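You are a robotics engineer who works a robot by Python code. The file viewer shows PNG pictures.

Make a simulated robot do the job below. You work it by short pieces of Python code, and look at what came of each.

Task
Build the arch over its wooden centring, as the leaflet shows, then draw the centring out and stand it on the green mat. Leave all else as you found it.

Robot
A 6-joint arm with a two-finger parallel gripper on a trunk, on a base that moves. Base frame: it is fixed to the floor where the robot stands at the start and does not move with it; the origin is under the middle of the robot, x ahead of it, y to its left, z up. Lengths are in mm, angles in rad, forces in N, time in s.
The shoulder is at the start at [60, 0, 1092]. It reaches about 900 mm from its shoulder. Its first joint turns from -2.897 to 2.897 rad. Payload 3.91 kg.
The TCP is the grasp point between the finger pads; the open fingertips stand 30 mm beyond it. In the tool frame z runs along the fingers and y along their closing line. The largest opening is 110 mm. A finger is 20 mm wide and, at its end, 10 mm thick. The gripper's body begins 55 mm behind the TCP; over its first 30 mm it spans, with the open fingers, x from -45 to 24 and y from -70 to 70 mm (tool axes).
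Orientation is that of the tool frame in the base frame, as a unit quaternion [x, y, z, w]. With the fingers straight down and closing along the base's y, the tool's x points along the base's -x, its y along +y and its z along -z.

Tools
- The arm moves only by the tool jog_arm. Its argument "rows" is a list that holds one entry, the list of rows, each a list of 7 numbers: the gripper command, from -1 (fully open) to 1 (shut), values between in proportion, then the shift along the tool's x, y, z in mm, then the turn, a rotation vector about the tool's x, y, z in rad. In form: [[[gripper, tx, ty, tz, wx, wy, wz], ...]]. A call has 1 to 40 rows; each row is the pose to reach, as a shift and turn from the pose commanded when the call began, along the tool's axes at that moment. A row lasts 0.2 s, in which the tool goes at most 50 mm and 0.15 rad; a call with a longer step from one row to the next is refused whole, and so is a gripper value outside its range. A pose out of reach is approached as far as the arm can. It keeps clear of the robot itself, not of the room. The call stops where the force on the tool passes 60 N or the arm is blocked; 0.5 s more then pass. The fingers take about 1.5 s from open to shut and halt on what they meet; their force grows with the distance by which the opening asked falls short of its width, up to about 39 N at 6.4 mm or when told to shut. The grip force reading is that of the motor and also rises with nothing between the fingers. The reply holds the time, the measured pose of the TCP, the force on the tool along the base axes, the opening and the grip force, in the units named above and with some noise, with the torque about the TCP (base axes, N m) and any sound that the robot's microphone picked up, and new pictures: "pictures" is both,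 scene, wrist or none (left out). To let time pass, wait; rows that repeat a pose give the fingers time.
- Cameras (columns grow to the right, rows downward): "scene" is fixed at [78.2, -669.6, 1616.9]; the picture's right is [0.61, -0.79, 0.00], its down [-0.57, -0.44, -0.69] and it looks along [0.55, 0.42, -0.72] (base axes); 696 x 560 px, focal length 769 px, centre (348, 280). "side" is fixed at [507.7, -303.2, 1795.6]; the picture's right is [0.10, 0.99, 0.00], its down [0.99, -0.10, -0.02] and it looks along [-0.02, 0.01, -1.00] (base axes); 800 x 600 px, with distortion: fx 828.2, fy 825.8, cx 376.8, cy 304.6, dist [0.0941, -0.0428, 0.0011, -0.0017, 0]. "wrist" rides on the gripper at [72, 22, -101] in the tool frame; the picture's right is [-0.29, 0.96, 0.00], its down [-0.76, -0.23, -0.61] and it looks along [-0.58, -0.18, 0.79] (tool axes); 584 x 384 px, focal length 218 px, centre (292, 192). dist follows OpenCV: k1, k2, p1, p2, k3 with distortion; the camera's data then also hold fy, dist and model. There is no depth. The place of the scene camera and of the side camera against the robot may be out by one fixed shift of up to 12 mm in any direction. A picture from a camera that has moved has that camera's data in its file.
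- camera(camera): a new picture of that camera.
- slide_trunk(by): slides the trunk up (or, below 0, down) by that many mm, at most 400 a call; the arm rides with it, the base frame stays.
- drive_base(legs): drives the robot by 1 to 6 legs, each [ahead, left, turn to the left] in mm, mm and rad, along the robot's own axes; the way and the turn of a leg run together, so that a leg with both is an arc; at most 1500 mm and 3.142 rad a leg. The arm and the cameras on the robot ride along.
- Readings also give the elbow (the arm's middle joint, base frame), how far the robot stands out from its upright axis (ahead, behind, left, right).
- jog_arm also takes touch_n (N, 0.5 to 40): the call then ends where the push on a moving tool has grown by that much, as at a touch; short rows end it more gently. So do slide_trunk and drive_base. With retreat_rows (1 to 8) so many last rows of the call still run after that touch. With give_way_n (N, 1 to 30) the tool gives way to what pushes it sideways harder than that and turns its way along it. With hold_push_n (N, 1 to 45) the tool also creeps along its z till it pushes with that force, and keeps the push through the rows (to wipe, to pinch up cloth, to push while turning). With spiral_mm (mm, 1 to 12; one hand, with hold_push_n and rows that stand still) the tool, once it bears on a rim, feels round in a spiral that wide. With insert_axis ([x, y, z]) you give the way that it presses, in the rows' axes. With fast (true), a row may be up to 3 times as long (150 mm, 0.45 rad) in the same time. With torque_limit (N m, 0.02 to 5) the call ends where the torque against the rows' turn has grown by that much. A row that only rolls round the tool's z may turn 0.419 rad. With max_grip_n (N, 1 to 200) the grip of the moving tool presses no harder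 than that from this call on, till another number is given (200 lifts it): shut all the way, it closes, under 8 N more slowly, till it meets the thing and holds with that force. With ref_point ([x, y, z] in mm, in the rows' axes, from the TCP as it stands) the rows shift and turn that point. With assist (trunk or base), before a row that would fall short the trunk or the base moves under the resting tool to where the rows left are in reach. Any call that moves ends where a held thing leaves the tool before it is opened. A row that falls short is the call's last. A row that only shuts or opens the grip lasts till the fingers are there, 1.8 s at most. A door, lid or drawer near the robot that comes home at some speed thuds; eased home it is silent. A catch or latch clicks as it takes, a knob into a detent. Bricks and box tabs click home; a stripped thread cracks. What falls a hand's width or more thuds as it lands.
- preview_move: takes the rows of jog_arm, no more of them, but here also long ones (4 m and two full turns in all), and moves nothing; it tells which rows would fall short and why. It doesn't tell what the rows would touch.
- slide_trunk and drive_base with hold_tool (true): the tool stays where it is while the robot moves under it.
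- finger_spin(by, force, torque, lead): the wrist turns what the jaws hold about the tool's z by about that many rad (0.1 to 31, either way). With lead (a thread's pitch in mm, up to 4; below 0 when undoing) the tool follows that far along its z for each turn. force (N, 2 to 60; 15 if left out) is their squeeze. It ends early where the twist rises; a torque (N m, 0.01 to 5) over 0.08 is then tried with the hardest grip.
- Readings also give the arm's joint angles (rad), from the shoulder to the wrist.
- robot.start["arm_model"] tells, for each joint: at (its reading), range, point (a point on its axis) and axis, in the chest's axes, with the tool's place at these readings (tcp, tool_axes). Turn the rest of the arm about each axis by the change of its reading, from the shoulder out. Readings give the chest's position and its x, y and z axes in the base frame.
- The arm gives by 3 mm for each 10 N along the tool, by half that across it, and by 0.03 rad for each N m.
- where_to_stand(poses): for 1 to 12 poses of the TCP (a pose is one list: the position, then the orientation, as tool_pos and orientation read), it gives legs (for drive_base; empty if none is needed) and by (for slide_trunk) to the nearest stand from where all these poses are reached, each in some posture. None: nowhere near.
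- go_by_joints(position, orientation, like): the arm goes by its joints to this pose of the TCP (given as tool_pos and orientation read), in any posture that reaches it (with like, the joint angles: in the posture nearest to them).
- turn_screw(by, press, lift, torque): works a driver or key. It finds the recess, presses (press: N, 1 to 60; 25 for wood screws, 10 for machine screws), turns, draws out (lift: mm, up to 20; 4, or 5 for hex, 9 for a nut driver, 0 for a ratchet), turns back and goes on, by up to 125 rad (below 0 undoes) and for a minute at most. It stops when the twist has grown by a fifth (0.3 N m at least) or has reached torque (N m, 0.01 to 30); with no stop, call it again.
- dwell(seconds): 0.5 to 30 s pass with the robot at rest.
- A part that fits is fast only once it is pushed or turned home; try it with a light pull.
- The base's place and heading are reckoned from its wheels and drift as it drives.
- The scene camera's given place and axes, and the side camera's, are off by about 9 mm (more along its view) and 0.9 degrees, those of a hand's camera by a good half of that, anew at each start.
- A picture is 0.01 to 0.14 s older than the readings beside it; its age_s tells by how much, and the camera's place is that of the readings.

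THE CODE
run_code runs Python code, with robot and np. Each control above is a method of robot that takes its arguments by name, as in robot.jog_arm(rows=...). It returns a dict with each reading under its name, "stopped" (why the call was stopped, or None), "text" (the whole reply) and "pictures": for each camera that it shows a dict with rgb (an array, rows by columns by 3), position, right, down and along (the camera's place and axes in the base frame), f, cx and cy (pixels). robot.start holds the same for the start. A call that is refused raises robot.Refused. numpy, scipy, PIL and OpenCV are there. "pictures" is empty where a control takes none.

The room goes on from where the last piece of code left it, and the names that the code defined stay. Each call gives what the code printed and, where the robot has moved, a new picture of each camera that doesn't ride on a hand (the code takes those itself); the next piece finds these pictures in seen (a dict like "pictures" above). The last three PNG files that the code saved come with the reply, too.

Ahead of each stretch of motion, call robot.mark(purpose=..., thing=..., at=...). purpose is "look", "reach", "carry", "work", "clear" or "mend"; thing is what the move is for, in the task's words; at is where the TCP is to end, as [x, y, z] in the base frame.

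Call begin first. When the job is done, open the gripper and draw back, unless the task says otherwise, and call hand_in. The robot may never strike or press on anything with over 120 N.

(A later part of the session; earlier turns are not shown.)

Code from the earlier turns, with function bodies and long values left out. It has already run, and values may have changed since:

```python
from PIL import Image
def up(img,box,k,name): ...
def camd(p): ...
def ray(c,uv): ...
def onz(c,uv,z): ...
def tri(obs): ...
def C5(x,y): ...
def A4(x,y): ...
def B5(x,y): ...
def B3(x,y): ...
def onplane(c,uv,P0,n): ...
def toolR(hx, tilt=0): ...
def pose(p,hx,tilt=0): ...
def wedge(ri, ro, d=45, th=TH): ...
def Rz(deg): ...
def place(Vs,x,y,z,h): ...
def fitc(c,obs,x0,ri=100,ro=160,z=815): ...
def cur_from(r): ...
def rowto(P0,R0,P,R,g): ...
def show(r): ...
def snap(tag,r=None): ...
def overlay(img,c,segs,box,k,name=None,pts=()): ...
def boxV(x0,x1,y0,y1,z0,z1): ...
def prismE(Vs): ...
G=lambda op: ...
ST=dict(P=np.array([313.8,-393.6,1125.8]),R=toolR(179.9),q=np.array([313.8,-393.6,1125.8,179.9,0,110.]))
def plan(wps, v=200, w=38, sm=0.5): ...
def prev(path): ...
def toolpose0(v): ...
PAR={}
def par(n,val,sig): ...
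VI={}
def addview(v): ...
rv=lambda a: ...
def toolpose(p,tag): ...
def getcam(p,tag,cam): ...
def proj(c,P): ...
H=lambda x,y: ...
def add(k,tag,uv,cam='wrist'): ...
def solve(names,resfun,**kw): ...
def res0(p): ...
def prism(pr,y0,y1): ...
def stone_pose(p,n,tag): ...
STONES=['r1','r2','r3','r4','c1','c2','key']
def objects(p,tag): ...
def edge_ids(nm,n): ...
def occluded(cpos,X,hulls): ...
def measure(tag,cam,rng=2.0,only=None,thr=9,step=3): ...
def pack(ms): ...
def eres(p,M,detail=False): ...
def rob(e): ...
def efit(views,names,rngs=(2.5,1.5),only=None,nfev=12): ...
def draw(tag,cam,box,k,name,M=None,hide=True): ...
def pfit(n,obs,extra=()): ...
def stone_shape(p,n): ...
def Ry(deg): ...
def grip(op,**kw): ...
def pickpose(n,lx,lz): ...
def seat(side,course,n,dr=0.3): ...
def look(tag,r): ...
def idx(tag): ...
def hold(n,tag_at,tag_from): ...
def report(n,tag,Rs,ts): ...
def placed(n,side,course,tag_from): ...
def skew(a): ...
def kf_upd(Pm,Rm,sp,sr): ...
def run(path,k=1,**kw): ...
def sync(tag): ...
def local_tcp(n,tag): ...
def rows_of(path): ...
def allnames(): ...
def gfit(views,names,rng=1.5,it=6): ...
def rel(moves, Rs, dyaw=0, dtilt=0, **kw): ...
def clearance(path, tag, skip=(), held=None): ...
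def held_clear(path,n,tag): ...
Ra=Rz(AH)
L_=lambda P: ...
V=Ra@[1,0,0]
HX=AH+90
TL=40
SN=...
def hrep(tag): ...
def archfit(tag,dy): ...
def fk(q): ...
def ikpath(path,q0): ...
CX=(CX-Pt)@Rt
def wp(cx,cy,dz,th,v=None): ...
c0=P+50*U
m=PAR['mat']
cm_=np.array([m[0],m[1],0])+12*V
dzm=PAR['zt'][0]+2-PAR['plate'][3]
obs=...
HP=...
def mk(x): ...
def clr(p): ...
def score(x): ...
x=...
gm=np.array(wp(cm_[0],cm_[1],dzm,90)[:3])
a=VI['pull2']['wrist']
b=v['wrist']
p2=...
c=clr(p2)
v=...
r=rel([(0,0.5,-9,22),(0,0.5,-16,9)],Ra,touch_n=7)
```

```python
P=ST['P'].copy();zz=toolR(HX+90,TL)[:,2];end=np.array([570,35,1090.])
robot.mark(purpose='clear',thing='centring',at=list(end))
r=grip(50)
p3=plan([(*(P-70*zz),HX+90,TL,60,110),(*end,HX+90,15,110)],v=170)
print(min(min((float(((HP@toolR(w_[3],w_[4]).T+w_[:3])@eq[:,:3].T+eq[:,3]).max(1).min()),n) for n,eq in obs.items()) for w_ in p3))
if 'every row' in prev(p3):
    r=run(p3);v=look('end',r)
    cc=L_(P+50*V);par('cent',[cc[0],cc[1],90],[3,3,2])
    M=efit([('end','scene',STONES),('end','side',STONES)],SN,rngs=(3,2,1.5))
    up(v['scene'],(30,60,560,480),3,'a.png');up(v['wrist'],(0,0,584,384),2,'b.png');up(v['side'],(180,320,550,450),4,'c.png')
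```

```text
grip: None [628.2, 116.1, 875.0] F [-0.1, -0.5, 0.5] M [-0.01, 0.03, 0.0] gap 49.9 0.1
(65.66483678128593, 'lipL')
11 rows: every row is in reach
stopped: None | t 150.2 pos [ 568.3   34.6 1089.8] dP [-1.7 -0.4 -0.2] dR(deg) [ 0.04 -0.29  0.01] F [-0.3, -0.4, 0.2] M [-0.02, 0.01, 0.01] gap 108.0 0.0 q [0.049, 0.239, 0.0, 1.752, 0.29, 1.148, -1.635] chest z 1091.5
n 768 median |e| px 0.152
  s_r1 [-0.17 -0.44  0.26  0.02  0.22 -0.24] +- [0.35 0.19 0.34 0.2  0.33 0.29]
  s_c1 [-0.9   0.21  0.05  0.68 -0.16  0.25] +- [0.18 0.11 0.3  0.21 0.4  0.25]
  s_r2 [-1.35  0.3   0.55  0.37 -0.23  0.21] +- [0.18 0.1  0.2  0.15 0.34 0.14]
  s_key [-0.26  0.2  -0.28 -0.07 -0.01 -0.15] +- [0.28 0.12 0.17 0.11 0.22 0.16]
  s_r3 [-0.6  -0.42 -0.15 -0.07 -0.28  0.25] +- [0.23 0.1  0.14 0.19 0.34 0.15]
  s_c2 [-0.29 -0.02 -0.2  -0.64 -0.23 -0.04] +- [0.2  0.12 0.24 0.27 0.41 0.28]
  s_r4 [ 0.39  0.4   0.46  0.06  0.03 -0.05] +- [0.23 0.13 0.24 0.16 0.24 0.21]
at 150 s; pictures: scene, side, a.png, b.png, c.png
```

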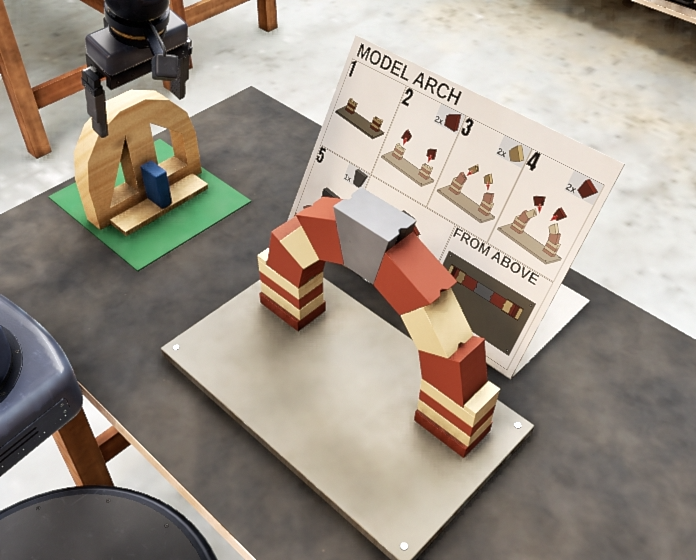

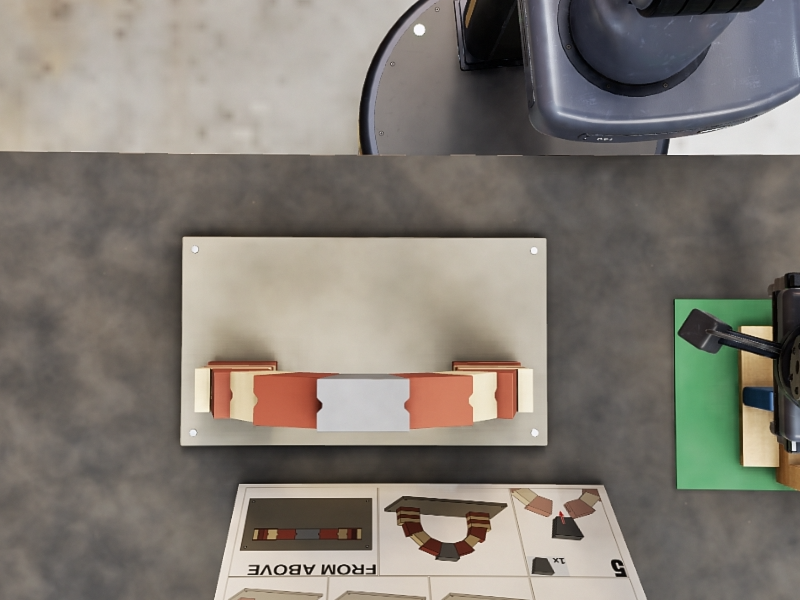

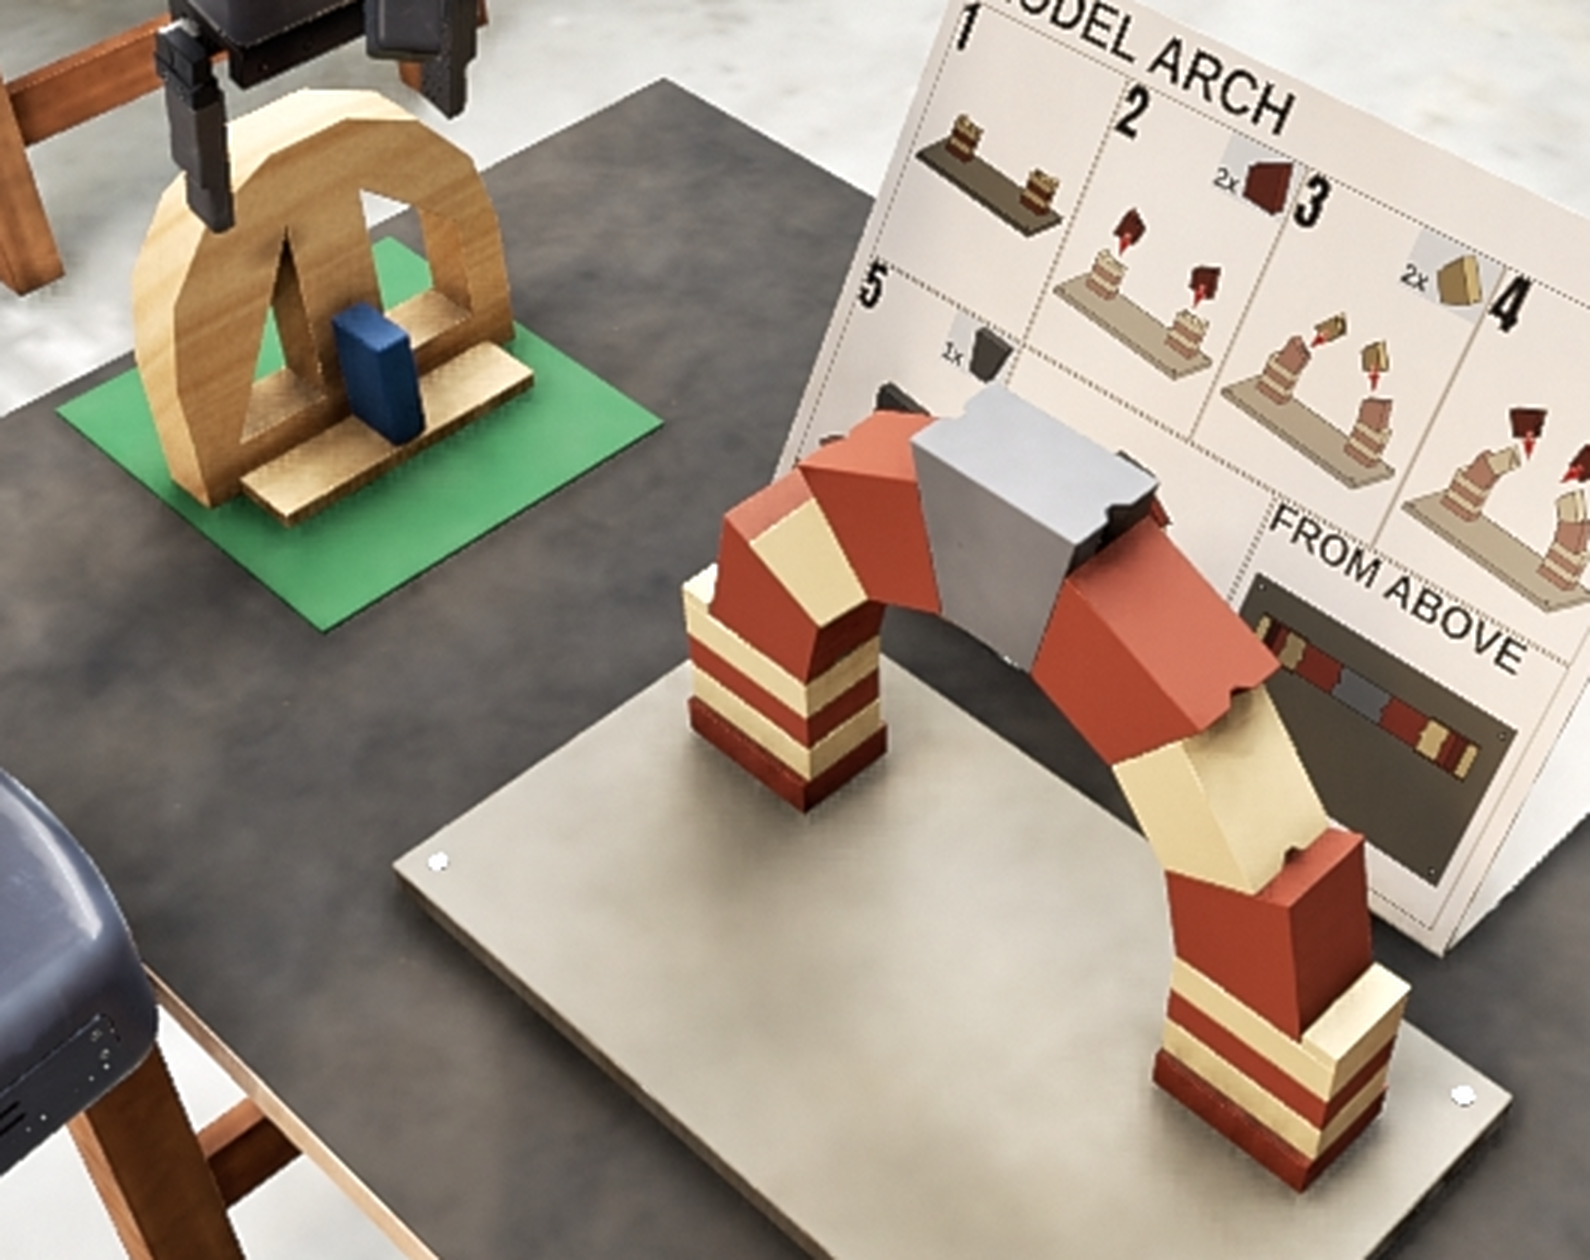

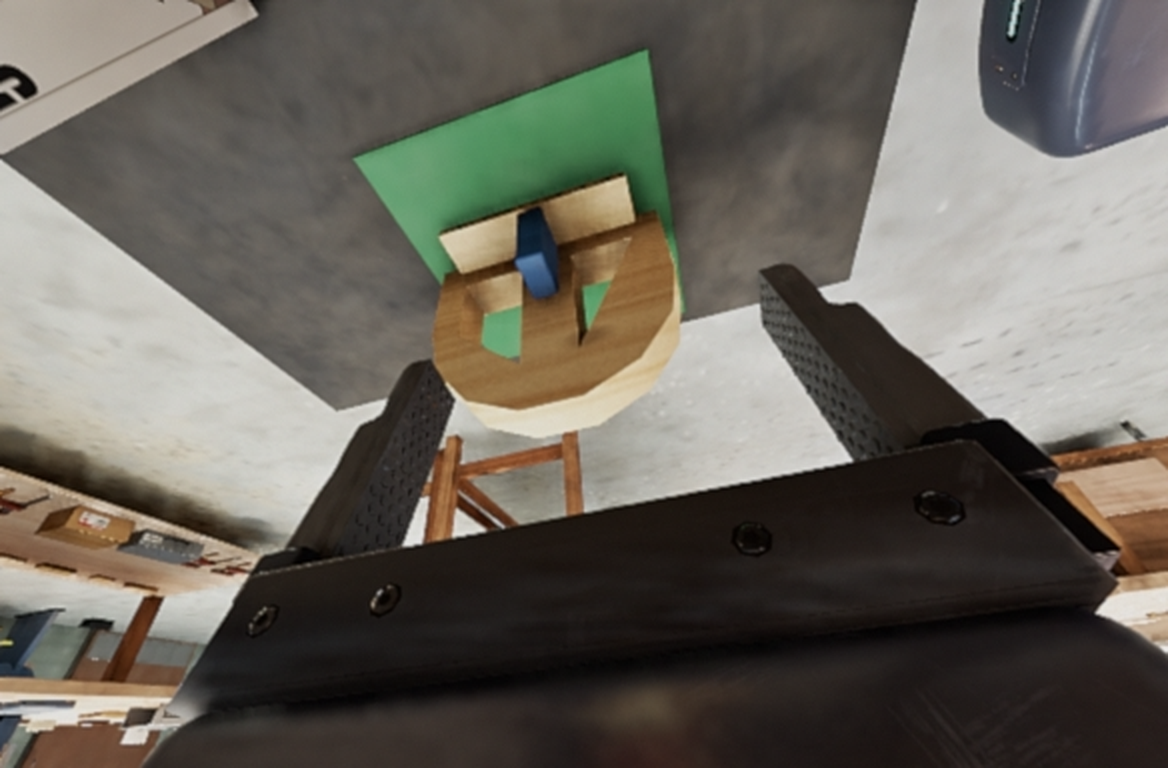

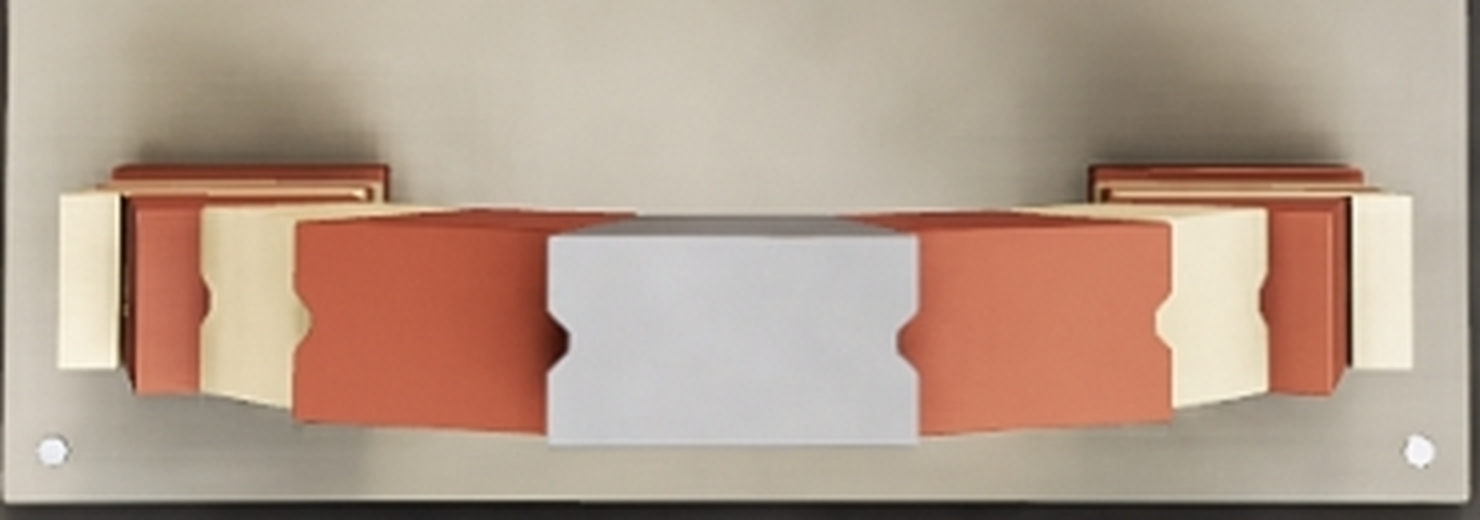

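Request:
hand_in()

```text
Handed in.
```

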